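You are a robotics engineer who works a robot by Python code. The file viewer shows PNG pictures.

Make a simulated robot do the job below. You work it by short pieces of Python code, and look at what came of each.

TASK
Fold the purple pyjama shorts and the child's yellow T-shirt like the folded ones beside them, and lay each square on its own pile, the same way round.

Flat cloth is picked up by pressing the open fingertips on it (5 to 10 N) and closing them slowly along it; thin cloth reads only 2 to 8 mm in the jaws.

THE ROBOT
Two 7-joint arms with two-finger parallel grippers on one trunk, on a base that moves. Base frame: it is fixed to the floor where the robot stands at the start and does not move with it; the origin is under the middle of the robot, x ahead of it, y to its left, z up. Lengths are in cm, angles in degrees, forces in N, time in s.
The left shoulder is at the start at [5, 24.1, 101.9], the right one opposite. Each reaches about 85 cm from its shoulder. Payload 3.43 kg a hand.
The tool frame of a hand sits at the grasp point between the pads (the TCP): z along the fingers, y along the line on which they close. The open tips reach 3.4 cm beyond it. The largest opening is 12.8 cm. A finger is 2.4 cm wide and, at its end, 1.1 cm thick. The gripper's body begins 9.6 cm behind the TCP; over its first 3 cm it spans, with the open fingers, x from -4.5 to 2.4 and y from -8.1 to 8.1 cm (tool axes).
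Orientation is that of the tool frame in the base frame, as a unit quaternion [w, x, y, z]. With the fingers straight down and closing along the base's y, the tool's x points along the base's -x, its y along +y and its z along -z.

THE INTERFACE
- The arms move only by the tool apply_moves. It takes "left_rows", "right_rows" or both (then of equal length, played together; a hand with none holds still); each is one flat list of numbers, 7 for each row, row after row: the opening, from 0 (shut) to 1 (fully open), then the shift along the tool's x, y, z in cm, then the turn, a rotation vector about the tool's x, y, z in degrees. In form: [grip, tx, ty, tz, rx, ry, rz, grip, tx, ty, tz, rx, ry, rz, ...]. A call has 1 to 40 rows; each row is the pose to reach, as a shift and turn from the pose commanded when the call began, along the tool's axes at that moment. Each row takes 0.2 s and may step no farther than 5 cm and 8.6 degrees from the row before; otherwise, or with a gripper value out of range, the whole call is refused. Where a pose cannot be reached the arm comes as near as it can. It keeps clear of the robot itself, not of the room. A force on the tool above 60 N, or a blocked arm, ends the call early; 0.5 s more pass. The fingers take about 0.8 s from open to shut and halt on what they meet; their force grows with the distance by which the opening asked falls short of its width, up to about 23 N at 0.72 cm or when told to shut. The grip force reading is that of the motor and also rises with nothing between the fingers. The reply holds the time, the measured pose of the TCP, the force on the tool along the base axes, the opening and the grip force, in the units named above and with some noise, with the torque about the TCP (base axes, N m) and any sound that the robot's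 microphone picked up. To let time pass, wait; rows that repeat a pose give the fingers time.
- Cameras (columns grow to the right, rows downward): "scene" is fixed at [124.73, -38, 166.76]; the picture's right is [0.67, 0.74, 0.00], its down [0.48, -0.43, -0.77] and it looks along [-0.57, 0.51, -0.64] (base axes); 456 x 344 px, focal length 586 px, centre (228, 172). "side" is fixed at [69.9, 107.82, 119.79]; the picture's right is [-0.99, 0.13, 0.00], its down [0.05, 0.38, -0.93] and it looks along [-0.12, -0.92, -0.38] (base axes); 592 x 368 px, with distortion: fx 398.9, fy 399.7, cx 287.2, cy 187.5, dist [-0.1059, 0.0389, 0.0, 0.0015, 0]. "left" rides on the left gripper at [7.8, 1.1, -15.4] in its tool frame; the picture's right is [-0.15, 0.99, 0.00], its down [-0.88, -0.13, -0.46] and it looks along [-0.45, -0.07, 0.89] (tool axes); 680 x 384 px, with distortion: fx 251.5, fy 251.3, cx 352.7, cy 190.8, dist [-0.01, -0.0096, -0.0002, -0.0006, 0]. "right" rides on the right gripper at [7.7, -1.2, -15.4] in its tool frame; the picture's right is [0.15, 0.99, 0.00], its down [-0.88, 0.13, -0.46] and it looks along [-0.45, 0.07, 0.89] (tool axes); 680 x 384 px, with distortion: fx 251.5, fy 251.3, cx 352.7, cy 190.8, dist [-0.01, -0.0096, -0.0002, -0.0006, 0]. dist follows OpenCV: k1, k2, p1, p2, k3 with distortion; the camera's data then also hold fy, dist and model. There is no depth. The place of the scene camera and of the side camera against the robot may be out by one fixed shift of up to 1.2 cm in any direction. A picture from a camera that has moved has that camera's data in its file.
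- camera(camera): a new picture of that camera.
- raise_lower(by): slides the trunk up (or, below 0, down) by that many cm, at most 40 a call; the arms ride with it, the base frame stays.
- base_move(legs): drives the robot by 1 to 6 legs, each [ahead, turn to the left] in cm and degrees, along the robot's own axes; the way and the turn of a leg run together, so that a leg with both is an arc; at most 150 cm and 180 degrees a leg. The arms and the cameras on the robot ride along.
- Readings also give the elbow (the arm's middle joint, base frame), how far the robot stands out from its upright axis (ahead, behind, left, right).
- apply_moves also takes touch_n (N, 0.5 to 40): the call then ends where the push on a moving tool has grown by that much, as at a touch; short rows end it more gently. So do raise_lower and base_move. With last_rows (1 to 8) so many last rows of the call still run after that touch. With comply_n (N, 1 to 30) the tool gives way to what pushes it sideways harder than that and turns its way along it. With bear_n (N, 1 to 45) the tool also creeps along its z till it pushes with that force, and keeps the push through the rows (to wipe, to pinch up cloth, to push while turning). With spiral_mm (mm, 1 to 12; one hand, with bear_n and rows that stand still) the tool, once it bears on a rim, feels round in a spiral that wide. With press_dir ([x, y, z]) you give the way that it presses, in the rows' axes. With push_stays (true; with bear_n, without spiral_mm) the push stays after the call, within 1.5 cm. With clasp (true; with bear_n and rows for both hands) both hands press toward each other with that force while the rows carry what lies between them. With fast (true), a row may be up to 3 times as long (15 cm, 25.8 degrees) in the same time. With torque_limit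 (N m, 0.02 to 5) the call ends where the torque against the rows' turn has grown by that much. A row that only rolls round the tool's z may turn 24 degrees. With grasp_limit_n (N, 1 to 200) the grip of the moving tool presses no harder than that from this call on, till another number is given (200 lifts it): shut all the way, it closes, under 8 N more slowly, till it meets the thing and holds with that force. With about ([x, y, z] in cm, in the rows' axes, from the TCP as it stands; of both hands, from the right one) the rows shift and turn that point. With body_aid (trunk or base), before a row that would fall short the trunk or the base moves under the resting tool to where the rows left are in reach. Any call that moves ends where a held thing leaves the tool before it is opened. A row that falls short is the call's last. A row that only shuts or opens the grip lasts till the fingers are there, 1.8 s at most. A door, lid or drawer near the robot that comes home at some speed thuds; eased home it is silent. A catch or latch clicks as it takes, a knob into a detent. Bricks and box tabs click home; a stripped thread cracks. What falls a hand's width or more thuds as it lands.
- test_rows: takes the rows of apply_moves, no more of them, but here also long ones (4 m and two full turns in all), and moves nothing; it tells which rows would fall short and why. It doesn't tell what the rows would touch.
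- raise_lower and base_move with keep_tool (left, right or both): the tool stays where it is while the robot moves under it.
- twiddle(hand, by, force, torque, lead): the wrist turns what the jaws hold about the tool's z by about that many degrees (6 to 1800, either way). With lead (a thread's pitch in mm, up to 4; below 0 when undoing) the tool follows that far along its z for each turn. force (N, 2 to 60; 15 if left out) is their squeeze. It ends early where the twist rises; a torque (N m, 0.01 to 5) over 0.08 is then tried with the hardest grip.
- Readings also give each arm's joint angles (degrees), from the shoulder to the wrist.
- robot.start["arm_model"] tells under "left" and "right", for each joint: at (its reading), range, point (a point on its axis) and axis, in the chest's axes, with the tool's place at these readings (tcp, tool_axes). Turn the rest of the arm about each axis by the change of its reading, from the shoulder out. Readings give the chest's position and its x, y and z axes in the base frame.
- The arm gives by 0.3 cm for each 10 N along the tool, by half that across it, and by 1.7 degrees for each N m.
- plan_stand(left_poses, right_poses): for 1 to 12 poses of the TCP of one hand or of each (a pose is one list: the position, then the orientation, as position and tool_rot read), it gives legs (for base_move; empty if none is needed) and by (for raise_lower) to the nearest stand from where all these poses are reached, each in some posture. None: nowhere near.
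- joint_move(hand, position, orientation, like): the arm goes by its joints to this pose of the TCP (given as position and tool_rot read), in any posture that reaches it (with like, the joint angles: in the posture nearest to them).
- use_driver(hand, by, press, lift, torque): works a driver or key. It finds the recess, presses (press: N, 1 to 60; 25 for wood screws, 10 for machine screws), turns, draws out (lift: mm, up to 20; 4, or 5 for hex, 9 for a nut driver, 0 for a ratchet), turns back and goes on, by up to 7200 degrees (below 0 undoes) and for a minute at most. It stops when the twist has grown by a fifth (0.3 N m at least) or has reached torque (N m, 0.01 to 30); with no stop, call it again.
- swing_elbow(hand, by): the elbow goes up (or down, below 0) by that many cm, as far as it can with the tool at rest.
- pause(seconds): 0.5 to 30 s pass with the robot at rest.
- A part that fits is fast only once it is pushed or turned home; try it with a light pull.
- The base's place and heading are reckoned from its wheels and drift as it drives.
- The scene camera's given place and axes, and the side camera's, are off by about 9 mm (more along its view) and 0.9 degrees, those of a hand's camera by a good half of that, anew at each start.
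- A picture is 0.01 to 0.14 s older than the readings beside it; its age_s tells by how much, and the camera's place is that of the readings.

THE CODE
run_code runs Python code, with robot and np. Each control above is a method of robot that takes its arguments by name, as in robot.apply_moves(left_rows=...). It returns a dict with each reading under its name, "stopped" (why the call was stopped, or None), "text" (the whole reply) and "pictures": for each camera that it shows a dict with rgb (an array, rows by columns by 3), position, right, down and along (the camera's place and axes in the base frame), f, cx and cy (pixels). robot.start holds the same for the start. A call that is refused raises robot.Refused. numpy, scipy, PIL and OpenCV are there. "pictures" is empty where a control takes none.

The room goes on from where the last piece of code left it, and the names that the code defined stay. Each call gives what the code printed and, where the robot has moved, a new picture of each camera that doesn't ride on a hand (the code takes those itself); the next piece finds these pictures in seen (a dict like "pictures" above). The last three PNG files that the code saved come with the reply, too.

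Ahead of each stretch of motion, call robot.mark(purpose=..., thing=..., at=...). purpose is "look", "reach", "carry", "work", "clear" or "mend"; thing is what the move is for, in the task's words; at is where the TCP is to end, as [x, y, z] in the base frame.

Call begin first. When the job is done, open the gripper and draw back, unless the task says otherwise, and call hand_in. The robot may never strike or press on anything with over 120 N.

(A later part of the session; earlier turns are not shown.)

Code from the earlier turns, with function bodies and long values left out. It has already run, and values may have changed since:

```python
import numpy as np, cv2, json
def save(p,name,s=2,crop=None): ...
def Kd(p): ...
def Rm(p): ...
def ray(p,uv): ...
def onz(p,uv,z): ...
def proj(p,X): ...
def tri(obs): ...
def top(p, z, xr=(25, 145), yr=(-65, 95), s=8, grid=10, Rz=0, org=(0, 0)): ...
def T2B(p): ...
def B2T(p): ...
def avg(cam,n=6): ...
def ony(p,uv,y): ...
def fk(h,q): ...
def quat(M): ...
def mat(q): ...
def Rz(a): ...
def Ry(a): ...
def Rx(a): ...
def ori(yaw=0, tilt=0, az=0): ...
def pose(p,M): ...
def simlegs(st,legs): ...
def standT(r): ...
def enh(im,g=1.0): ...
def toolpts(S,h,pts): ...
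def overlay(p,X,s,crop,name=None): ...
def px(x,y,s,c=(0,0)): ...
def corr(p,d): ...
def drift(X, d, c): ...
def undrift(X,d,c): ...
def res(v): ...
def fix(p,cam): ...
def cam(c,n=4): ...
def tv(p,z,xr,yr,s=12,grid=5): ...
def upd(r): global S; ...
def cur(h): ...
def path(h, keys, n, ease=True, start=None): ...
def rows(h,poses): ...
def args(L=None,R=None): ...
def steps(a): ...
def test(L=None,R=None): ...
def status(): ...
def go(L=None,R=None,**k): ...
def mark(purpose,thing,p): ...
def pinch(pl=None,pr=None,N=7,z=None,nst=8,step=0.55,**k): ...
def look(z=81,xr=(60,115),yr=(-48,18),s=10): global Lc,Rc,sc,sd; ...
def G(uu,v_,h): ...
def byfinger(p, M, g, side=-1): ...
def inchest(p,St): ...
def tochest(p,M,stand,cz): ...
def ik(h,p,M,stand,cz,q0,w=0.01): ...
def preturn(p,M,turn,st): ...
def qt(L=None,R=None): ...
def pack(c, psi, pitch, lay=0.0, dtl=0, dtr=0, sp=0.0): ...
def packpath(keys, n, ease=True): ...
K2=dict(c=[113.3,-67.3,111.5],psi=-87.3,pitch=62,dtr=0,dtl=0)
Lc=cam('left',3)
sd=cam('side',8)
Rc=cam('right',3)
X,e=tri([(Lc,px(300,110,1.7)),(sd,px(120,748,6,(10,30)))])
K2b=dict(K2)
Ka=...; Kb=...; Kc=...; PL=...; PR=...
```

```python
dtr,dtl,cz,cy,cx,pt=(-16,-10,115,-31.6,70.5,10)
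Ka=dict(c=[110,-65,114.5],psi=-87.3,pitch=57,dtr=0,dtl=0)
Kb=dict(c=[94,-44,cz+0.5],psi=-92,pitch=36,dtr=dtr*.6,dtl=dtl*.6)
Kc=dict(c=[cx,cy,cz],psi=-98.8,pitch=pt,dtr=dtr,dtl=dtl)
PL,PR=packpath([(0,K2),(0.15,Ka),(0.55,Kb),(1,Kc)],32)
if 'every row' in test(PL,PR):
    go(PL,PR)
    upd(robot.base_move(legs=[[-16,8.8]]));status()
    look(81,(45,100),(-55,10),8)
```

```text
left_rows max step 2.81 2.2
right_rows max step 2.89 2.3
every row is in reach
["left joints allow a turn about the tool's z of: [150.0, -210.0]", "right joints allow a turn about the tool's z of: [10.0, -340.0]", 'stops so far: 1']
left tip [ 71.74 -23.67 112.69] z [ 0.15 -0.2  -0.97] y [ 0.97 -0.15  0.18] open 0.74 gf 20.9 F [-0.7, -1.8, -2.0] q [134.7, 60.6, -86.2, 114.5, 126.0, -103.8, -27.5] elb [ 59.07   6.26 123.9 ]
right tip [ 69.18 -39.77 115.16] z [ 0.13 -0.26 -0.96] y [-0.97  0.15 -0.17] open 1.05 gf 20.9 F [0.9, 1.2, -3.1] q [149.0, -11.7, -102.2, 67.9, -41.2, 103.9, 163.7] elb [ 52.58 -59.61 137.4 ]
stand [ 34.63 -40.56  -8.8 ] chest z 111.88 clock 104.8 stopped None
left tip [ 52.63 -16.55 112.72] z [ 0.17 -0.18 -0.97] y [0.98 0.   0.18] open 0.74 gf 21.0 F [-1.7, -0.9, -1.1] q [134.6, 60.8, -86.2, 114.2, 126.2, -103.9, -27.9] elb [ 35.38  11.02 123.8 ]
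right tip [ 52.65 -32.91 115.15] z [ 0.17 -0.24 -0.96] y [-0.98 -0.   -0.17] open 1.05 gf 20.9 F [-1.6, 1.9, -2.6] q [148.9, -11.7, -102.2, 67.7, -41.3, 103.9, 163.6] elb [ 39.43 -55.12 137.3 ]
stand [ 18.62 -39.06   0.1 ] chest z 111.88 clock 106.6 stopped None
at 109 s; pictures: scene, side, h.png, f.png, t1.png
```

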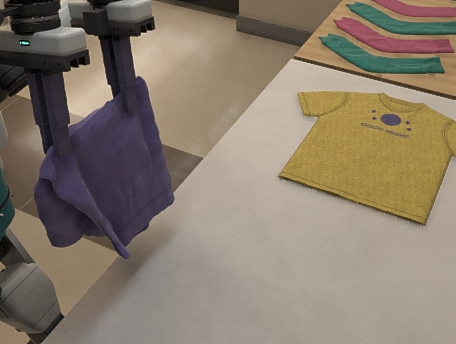

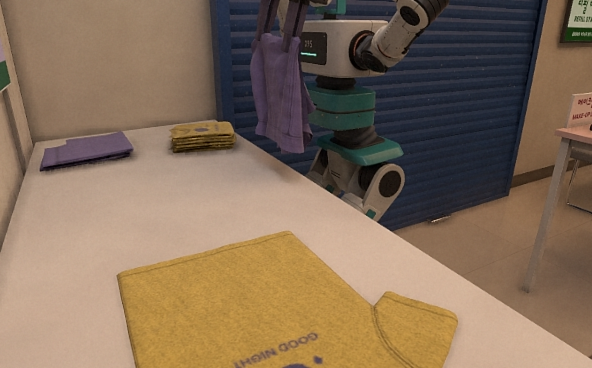

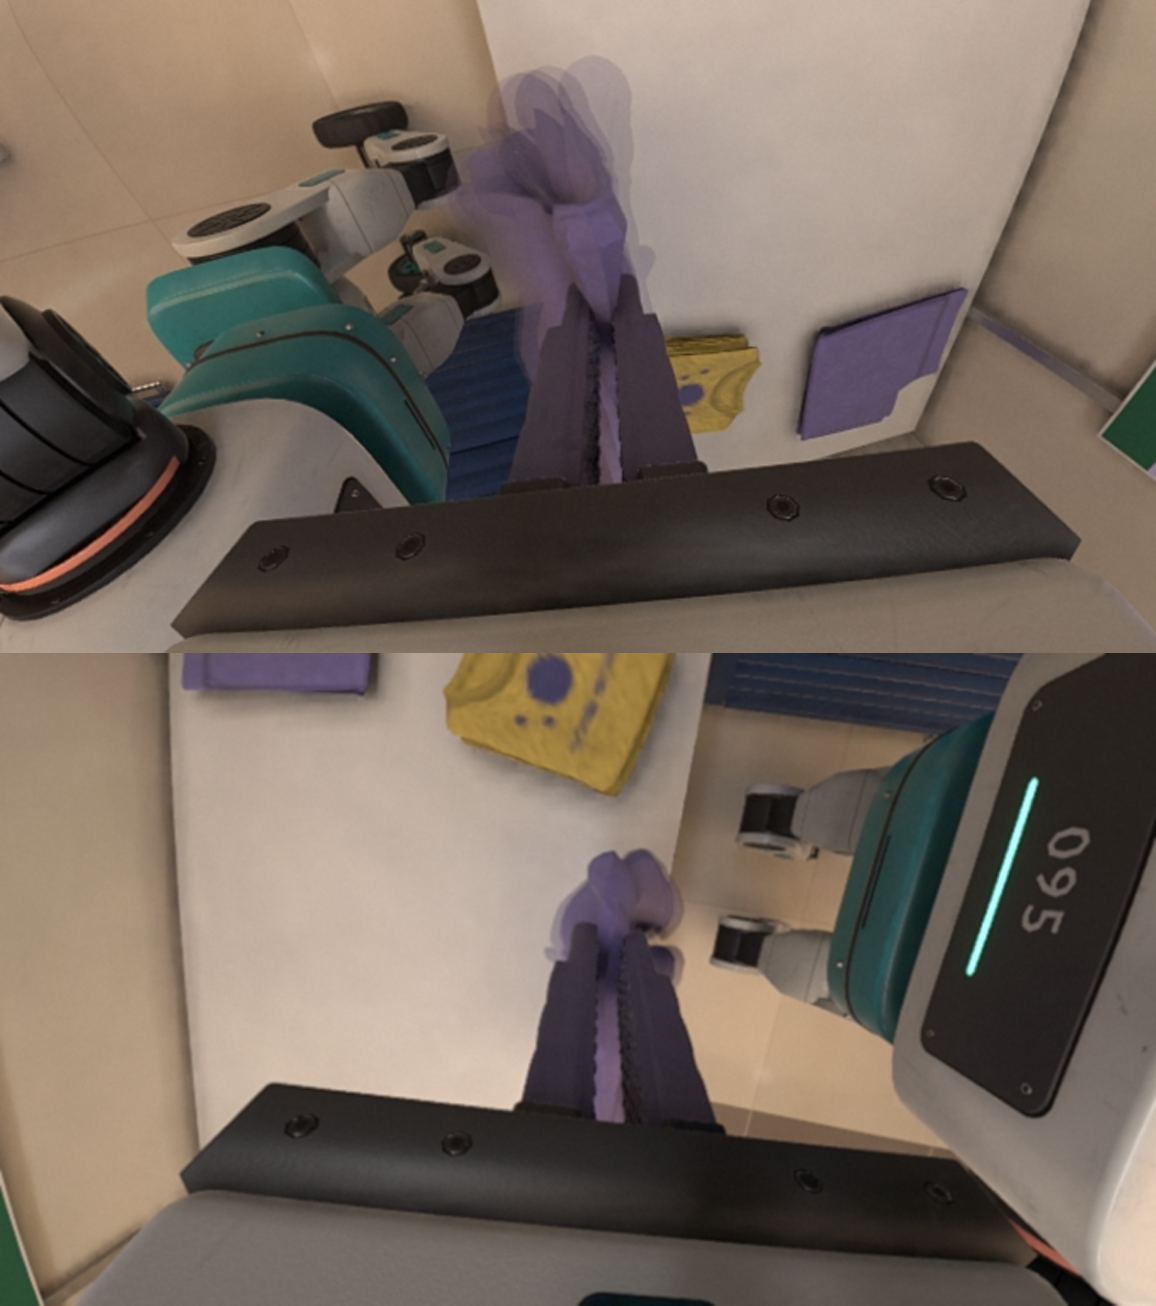

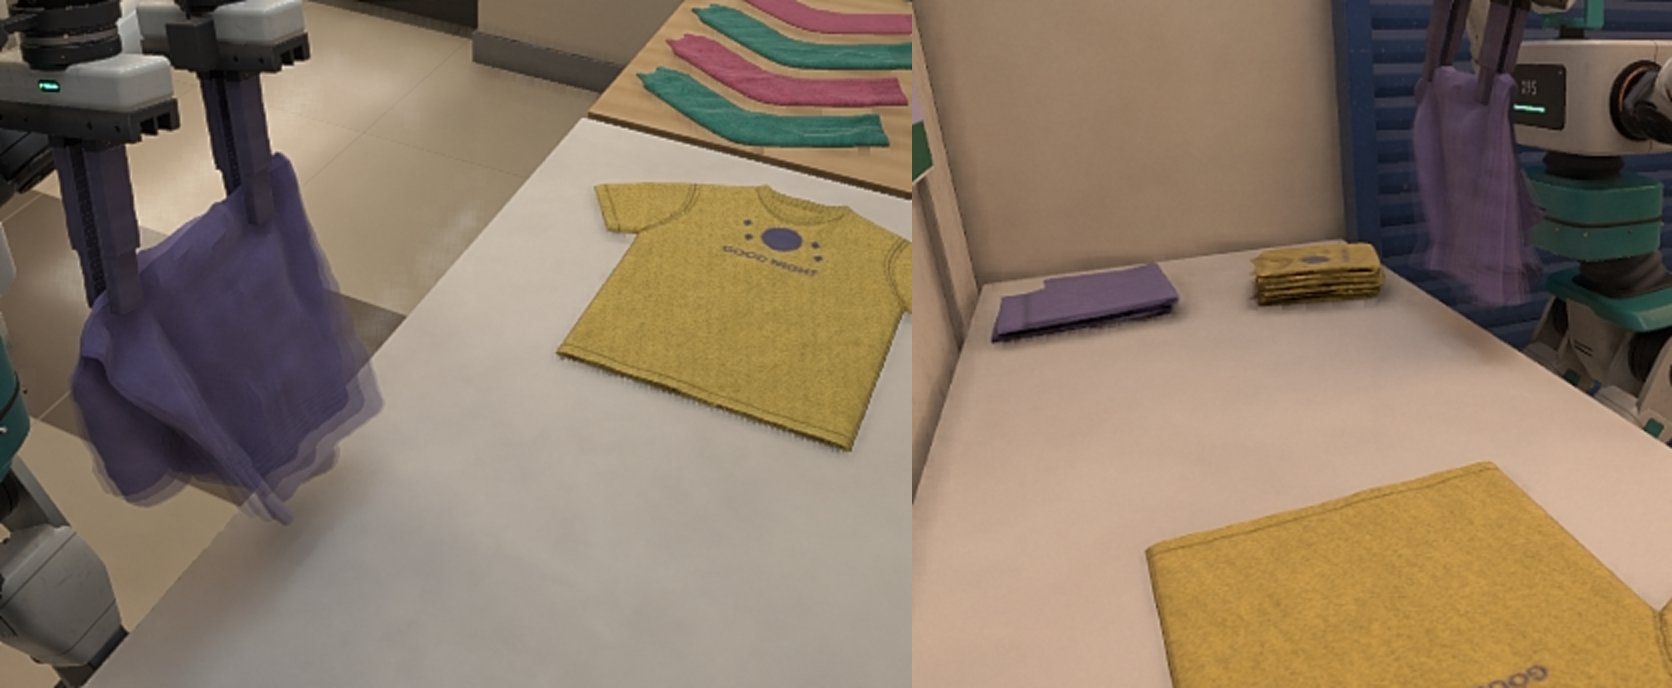

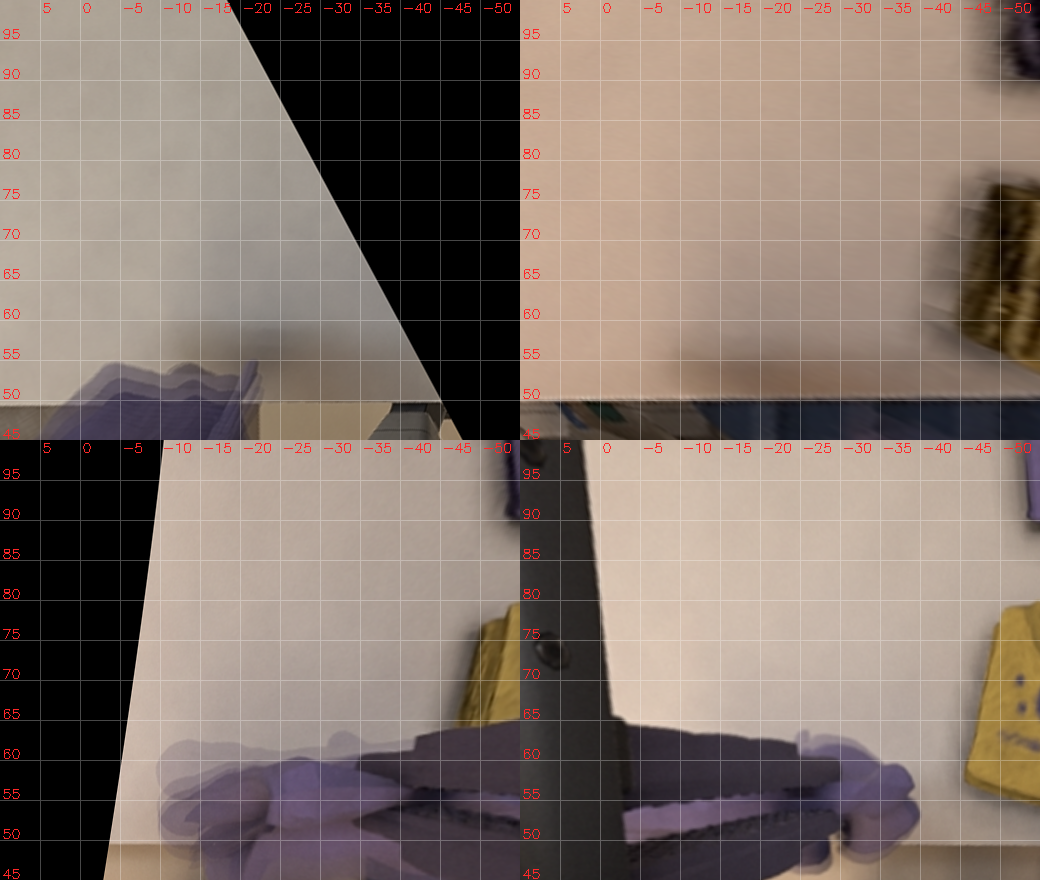

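```python
def curpack():
    pl,_=cur('left');pr,_=cur('right');dd=pr-pl
    return pr-np.array([dd[0],dd[1],0])/2,np.degrees(np.arctan2(dd[1],dd[0]))
c_,ps_=curpack()
Kd0=dict(c=c_,psi=ps_,pitch=10,dtr=-16,dtl=-10)
Kd1=dict(c=[46,-24.5,112],psi=-90,pitch=0,dtr=-18,dtl=-12)
Kd2=dict(c=[45,-24.5,98],psi=-90,pitch=-3,dtr=-20,dtl=-14)
PL,PR=packpath([(0,Kd0),(0.45,Kd1),(1,Kd2)],16)
if 'every row' in test(PL,PR):
    go(PL,PR)
    upd(robot.base_move(legs=[[12,0]]));status()
    look(81,(45,100),(-55,10),8)
```

```text
left_rows max step 1.93 1.6
right_rows max step 1.93 1.6
every row is in reach
["left joints allow a turn about the tool's z of: [150.0, -200.0]", "right joints allow a turn about the tool's z of: [0.0, -360.0]", 'stops so far: 1']
left tip [ 45.06 -16.34  95.62] z [-0.05 -0.1  -0.99] y [ 1.   -0.   -0.05] open 0.74 gf 21.4 F [-0.7, 1.3, -0.9] q [120.2, 70.6, -96.1, 139.0, 118.1, -92.5, -20.5] elb [ 34.05  13.51 117.9 ]
right tip [ 44.95 -32.56  97.99] z [-0.05 -0.17 -0.98] y [-1.   -0.    0.06] open 1.05 gf 21.0 F [-0.8, 2.5, -2.0] q [144.3, -11.4, -110.7, 95.6, -30.9, 74.6, 171.2] elb [ 41.57 -55.35 135.9 ]
stand [ 18.57 -39.06   0.1 ] chest z 111.95 clock 115.3 stopped None
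left tip [ 57.15 -16.28  95.63] z [-0.05 -0.1  -0.99] y [ 1.   -0.   -0.05] open 0.74 gf 21.3 F [-1.9, 0.6, -0.7] q [120.2, 70.7, -96.1, 138.9, 118.1, -92.5, -20.5] elb [ 46.07  13.56 117.9 ]
right tip [ 57.02 -32.52  97.99] z [-0.05 -0.18 -0.98] y [-1.   -0.    0.05] open 1.05 gf 20.9 F [0.1, 1.2, -4.0] q [144.6, -11.6, -110.7, 95.7, -31.0, 74.6, 171.5] elb [ 53.53 -55.18 136.  ]
stand [ 30.52 -39.2    0.2 ] chest z 111.95 clock 116.9 stopped None
at 118 s; pictures: scene, side, h.png, f.png, t1.png
```

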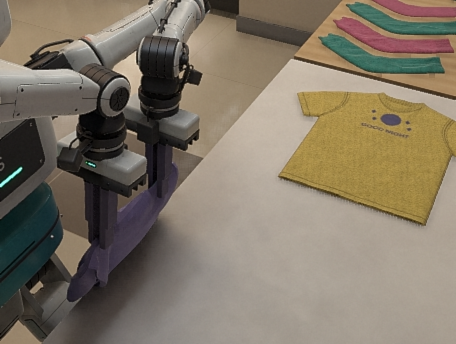

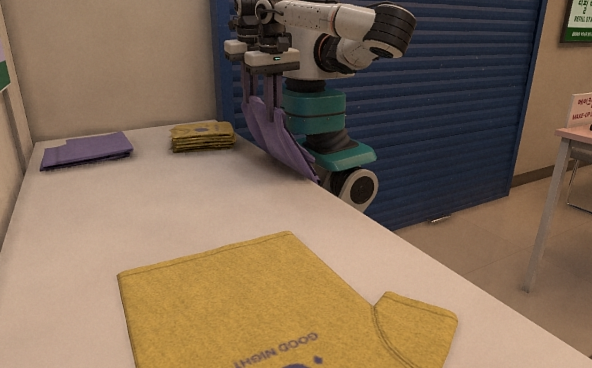

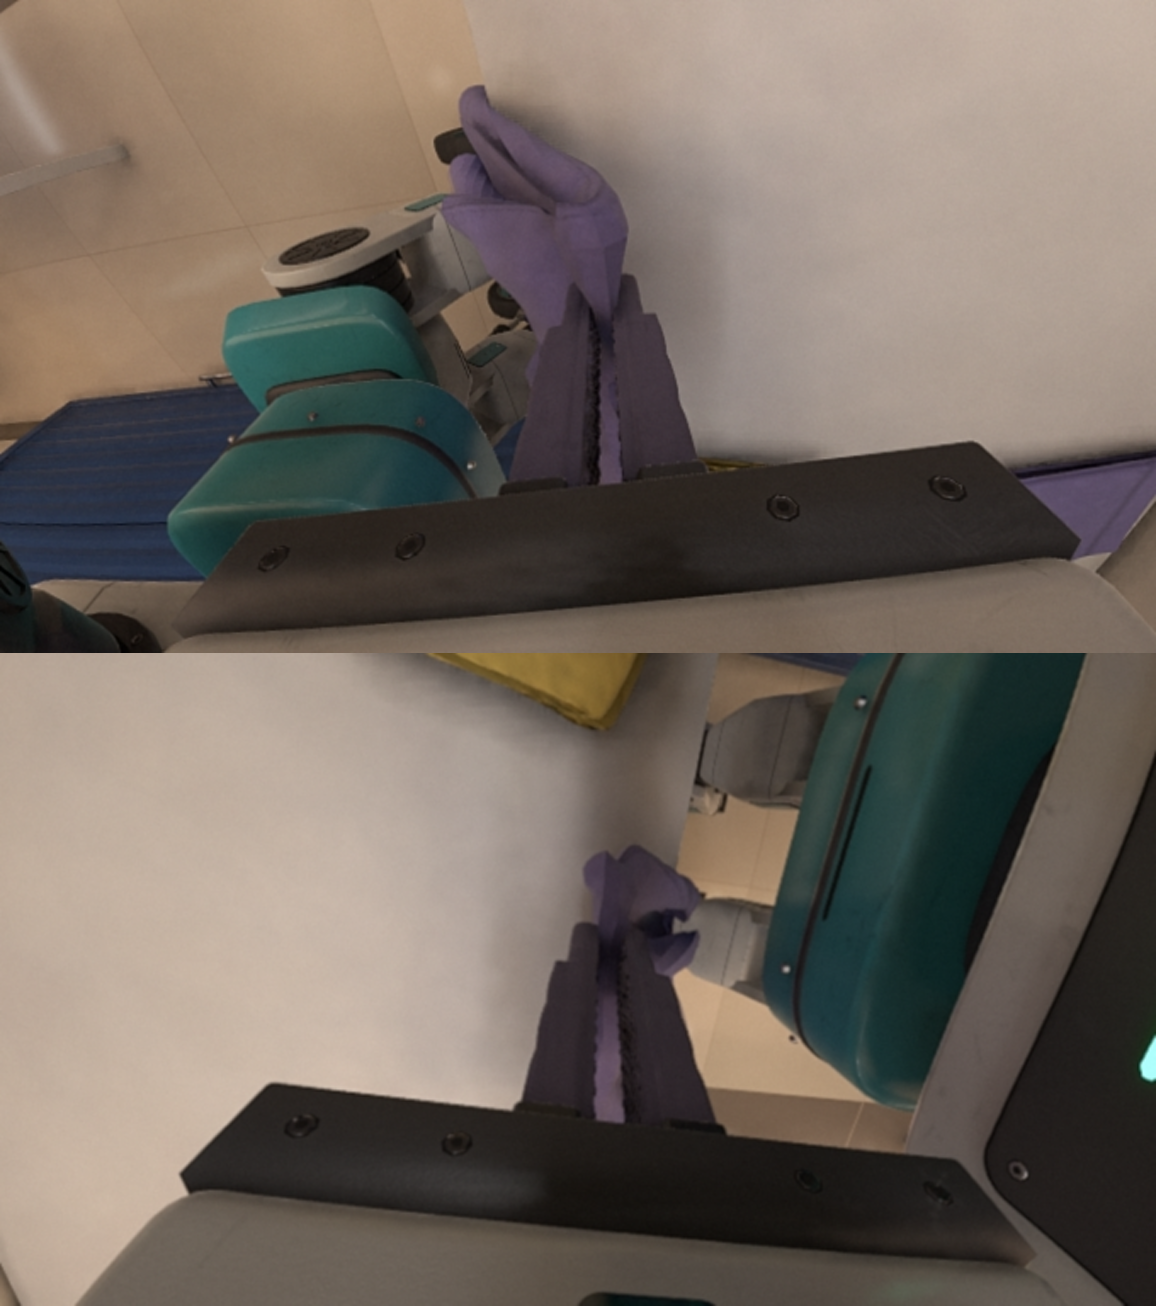

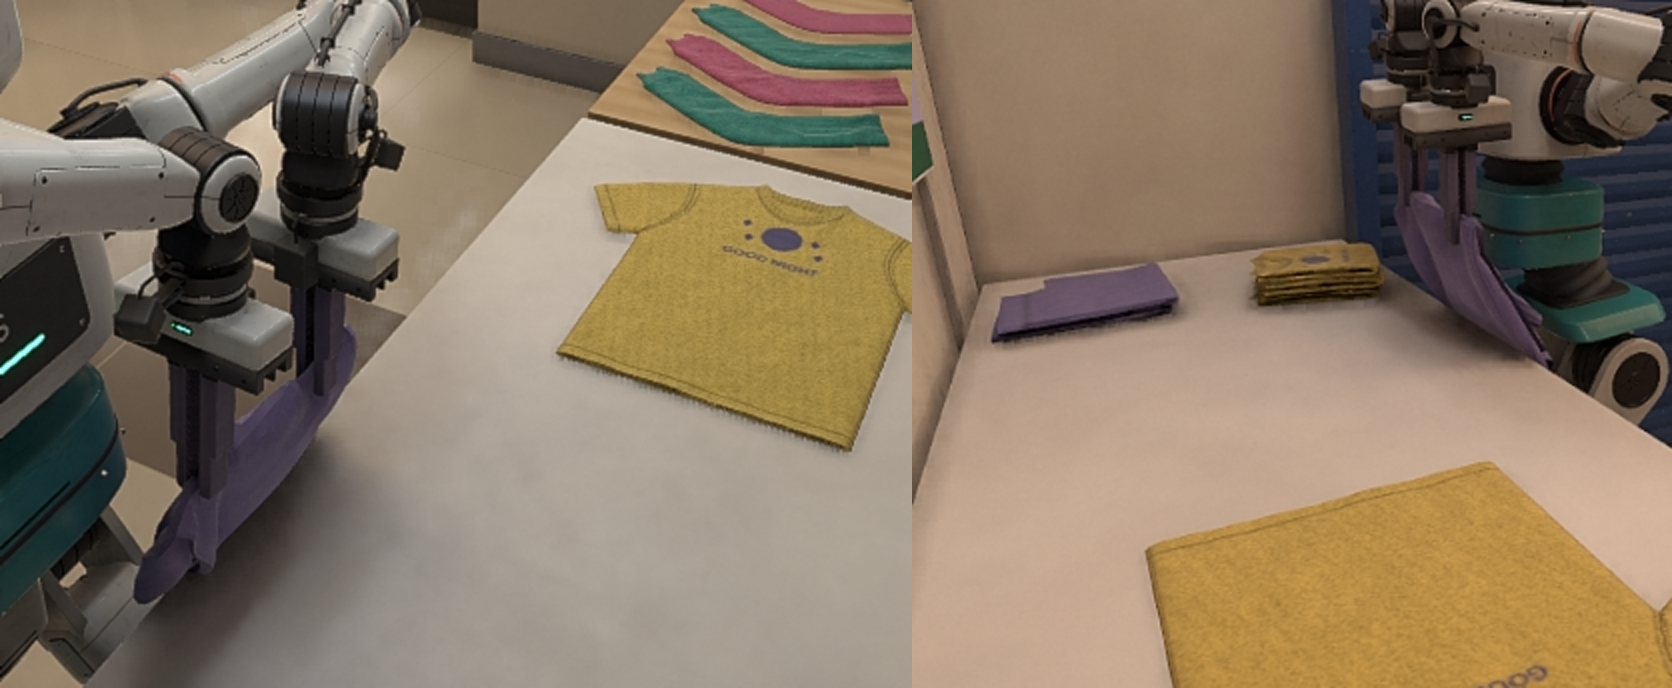

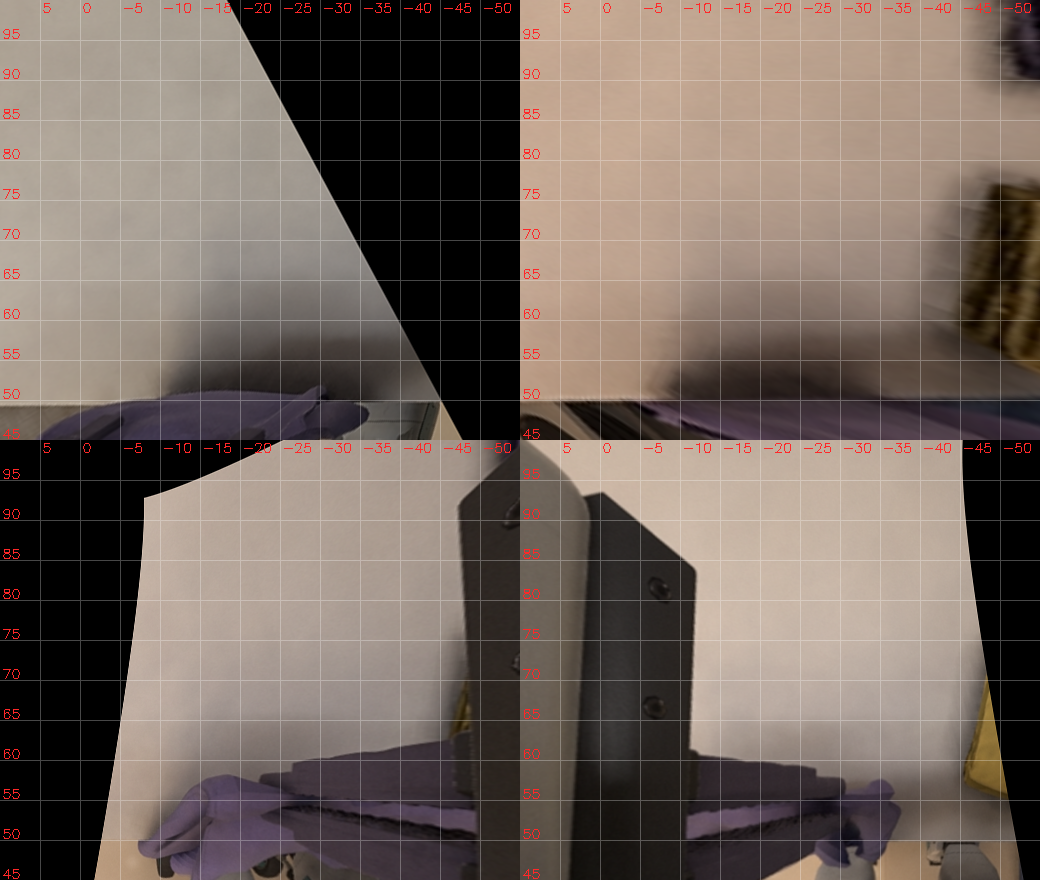

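```python
c_,ps_=curpack()
Ke0=dict(c=c_,psi=ps_,pitch=-3,dtr=-20,dtl=-14,lay=0)
Ke1=dict(c=[67,-24.4,90],psi=-90,pitch=-5,dtr=-19,dtl=-12,lay=-50)
Ke2=dict(c=[79,-24.4,83],psi=-90,pitch=-5,dtr=-19,dtl=-12,lay=-85)
PL,PR=packpath([(0,Ke0),(0.5,Ke1),(1,Ke2)],18)
if 'every row' in test(PL,PR):
    go(PL,PR)
    look(81.3,(45,95),(-48,2),13)
```

```text
left_rows max step 1.62 0.7
right_rows max step 1.81 0.6
right hand would fall short: row 5, 17 (row 5: the arm would meet the robot's body; short by 1.4 cm and 0.0 degrees; another posture of the arm reaches the last pose; with body_aid the robot looks for a place from which the rows are in reach)
at 118 s; pictures: scene, side
```

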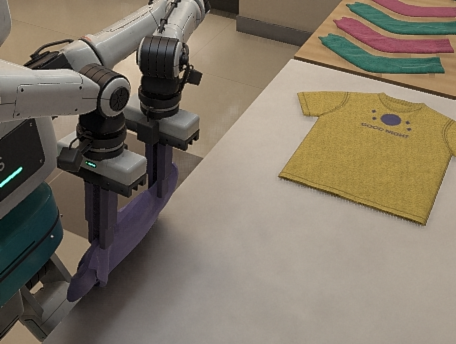

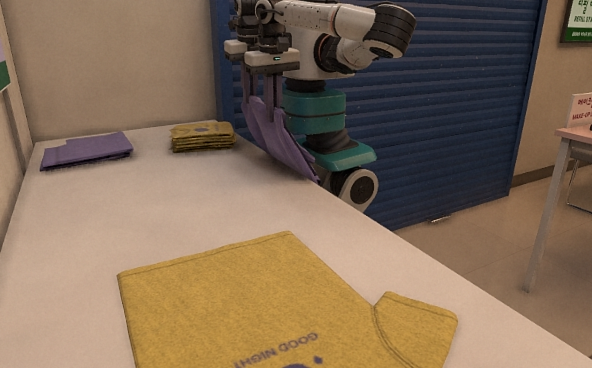

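```python
for pt,dtr,dtl,cy in[(3,-22,-15,-25),(0,-25,-16,-25),(5,-26,-17,-25.5),(8,-22,-15,-26)]:
    Ke1=dict(c=[67,cy,90],psi=-90,pitch=pt,dtr=dtr,dtl=dtl,lay=-50)
    Ke2=dict(c=[79,cy,83],psi=-90,pitch=pt,dtr=dtr,dtl=dtl,lay=-85)
    PL,PR=packpath([(0,Ke0),(0.5,Ke1),(1,Ke2)],18)
    t=qt(PL,PR);print(pt,dtr,t[:200])
    if 'every row' in t: break
if 'every row' in t:
    go(PL,PR)
    look(81.3,(45,95),(-48,2),13)
```

```text
3 -22 every row is in reach
["left joints allow a turn about the tool's z of: [130.0, -210.0]", "right joints allow a turn about the tool's z of: [10.0, -330.0]", 'stops so far: 1']
left tip [ 76.69 -16.95  82.9 ] z [ 0.06 -0.09 -0.99] y [ 1.   -0.01  0.06] open 0.78 gf 21.2 F [-0.7, 0.5, 1.4] q [99.3, 51.4, -106.3, 106.4, 93.5, -74.0, -36.7] elb [ 56.19   8.03 114.9 ]
right tip [ 79.05 -33.14  83.03] z [ 0.05 -0.14 -0.99] y [-1.    0.   -0.05] open 1.05 gf 21.2 F [-1.0, 0.4, -1.0] q [108.2, -14.0, -123.6, 63.5, -60.9, 73.0, 157.2] elb [ 64.22 -54.11 120.3 ]
stand [ 30.58 -39.2    0.2 ] chest z 112.04 clock 121.9 stopped None
at 122 s; pictures: scene, side, h.png, f.png, t1.png
```

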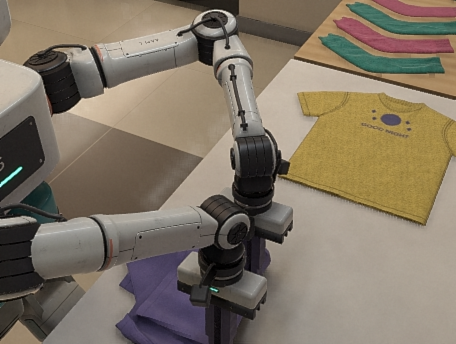

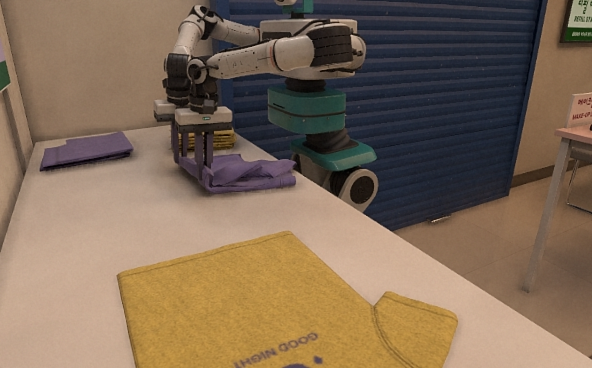

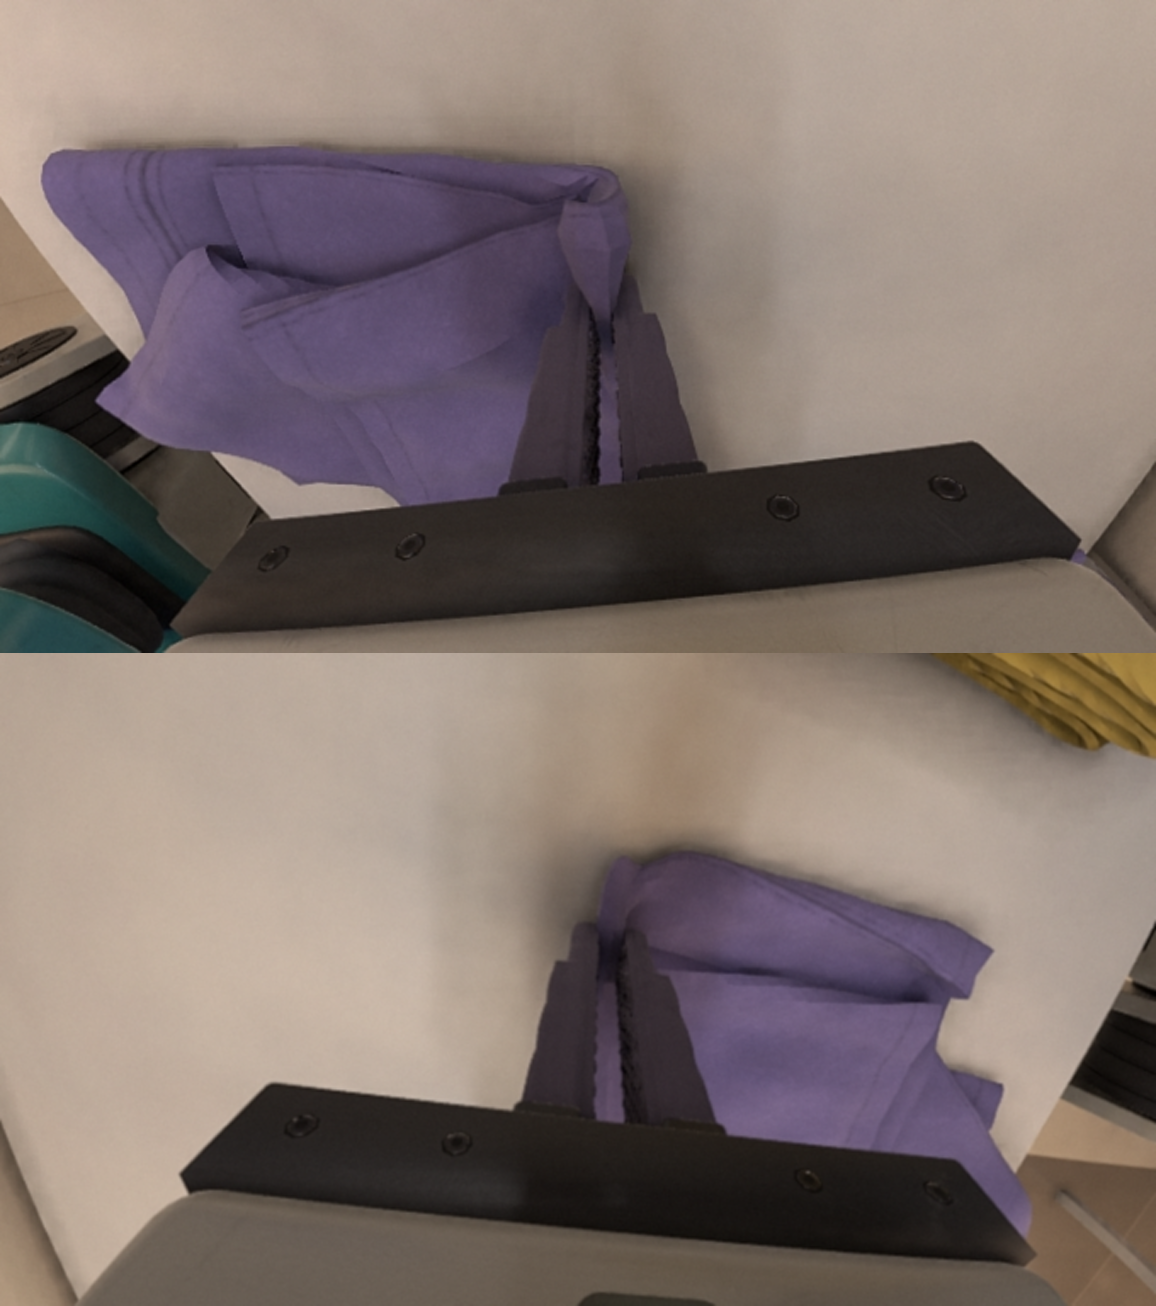

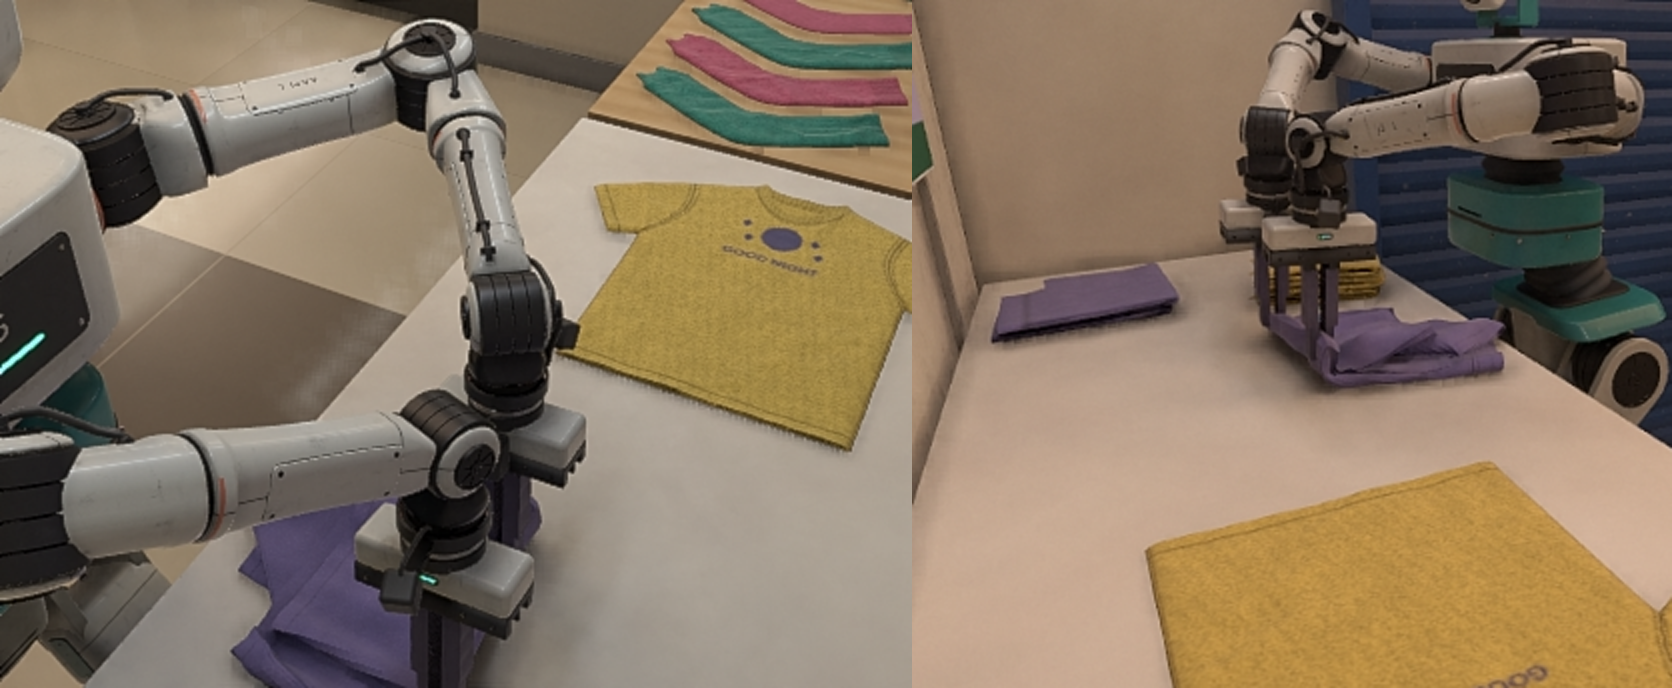

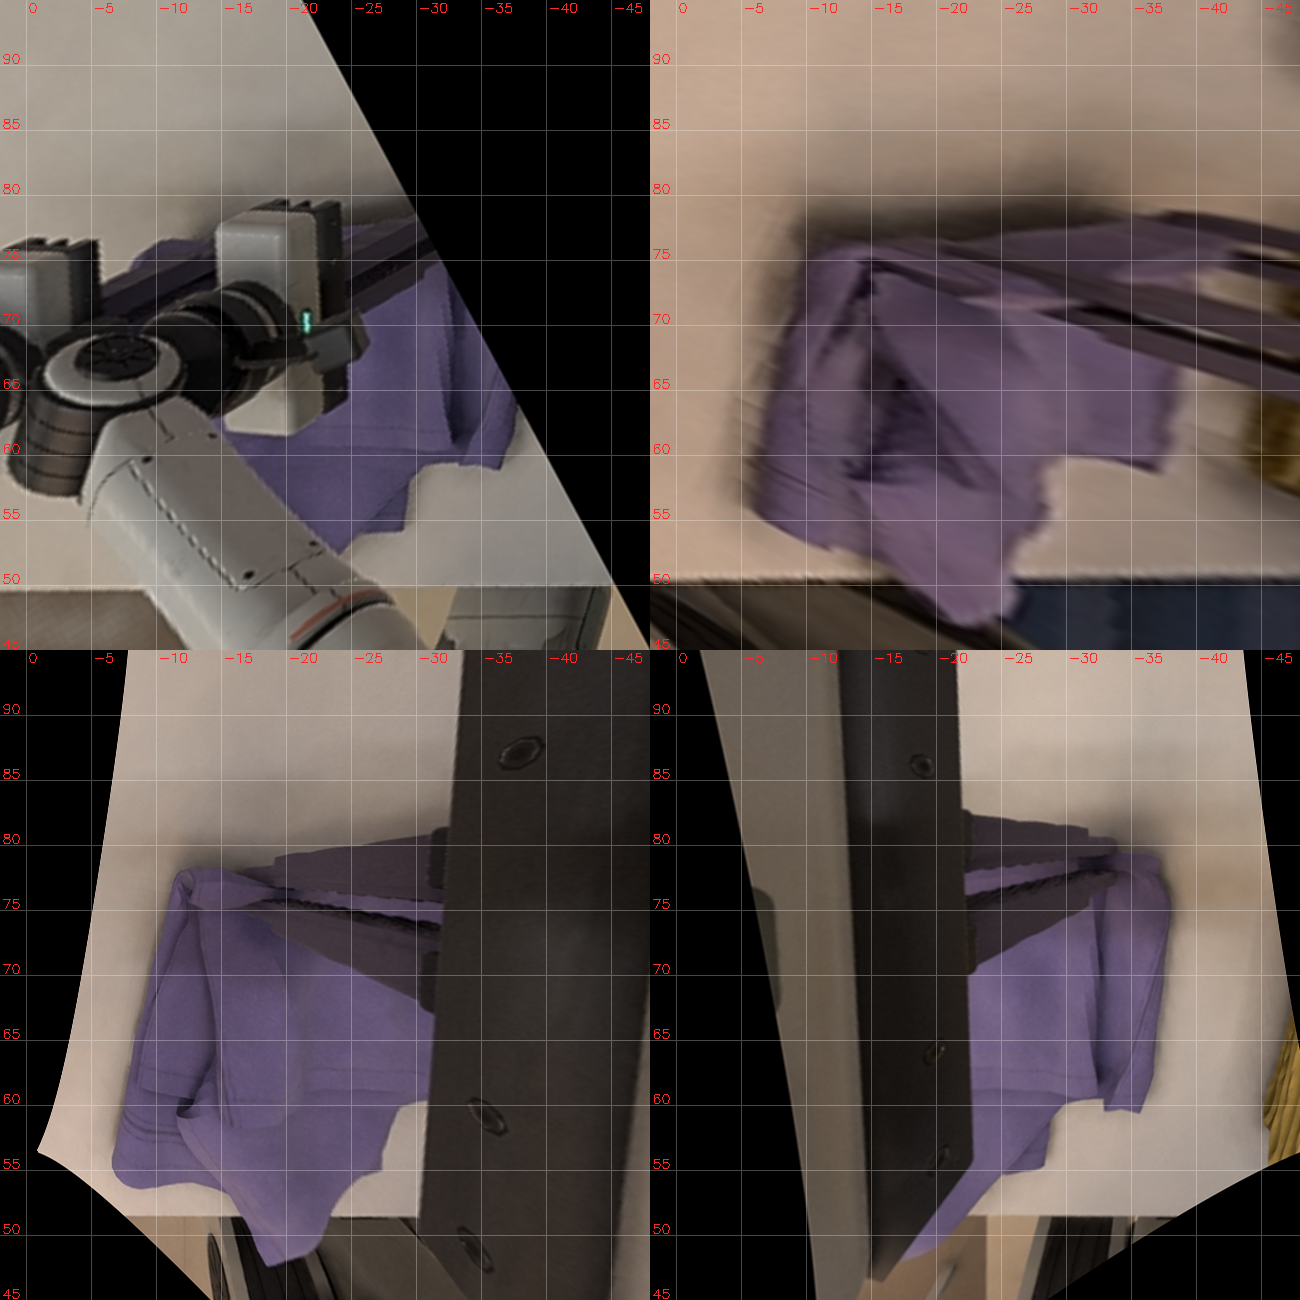

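```python
pl,Ml=cur('left');pr,Mr=cur('right');g4=4/12.8
mark('mend','purple pyjama shorts',[62,-35,98])
PL=path('left',[(0.25,pl+[0,0,0.3],None,g4),(0.55,pl+[-1,0,7],None,g4),(1,[64,-14,98],ori(-90),g4)],14,ease=False)
PR=path('right',[(0.25,pr+[0,0,0.3],None,g4),(0.55,pr+[-1,0,7],None,g4),(1,[64,-36,98],ori(-272),g4)],14,ease=False)
if 'every row' in test(PL,PR):
    go(PL,PR)
    look(81.5,(45,90),(-45,0),15)
```

```text
left_rows max step 3.02 0.9
right_rows max step 3.56 1.4
every row is in reach
["left joints allow a turn about the tool's z of: [150.0, -200.0]", "right joints allow a turn about the tool's z of: [40.0, -360.0]", 'stops so far: 1']
left tip [ 63.93 -13.98  97.86] z [-0. -0. -1.] y [ 1.  0. -0.] open 3.97 gf 0.1 F [0.2, 1.0, 0.1] q [121.1, 63.2, -97.8, 126.0, 113.5, -97.9, -26.5] elb [ 49.13  11.73 119.8 ]
right tip [ 63.99 -35.98  97.98] z [-0. -0. -1.] y [-1.    0.04  0.  ] open 3.94 gf 0.1 F [0.1, 1.1, -1.6] q [138.2, 3.9, -113.3, 102.1, -42.8, 68.6, 170.4] elb [ 57.02 -63.54 134.5 ]
stand [ 30.58 -39.2    0.2 ] chest z 111.92 clock 126.2 stopped None
at 126 s; pictures: scene, side, h.png, f.png, t1.png
```

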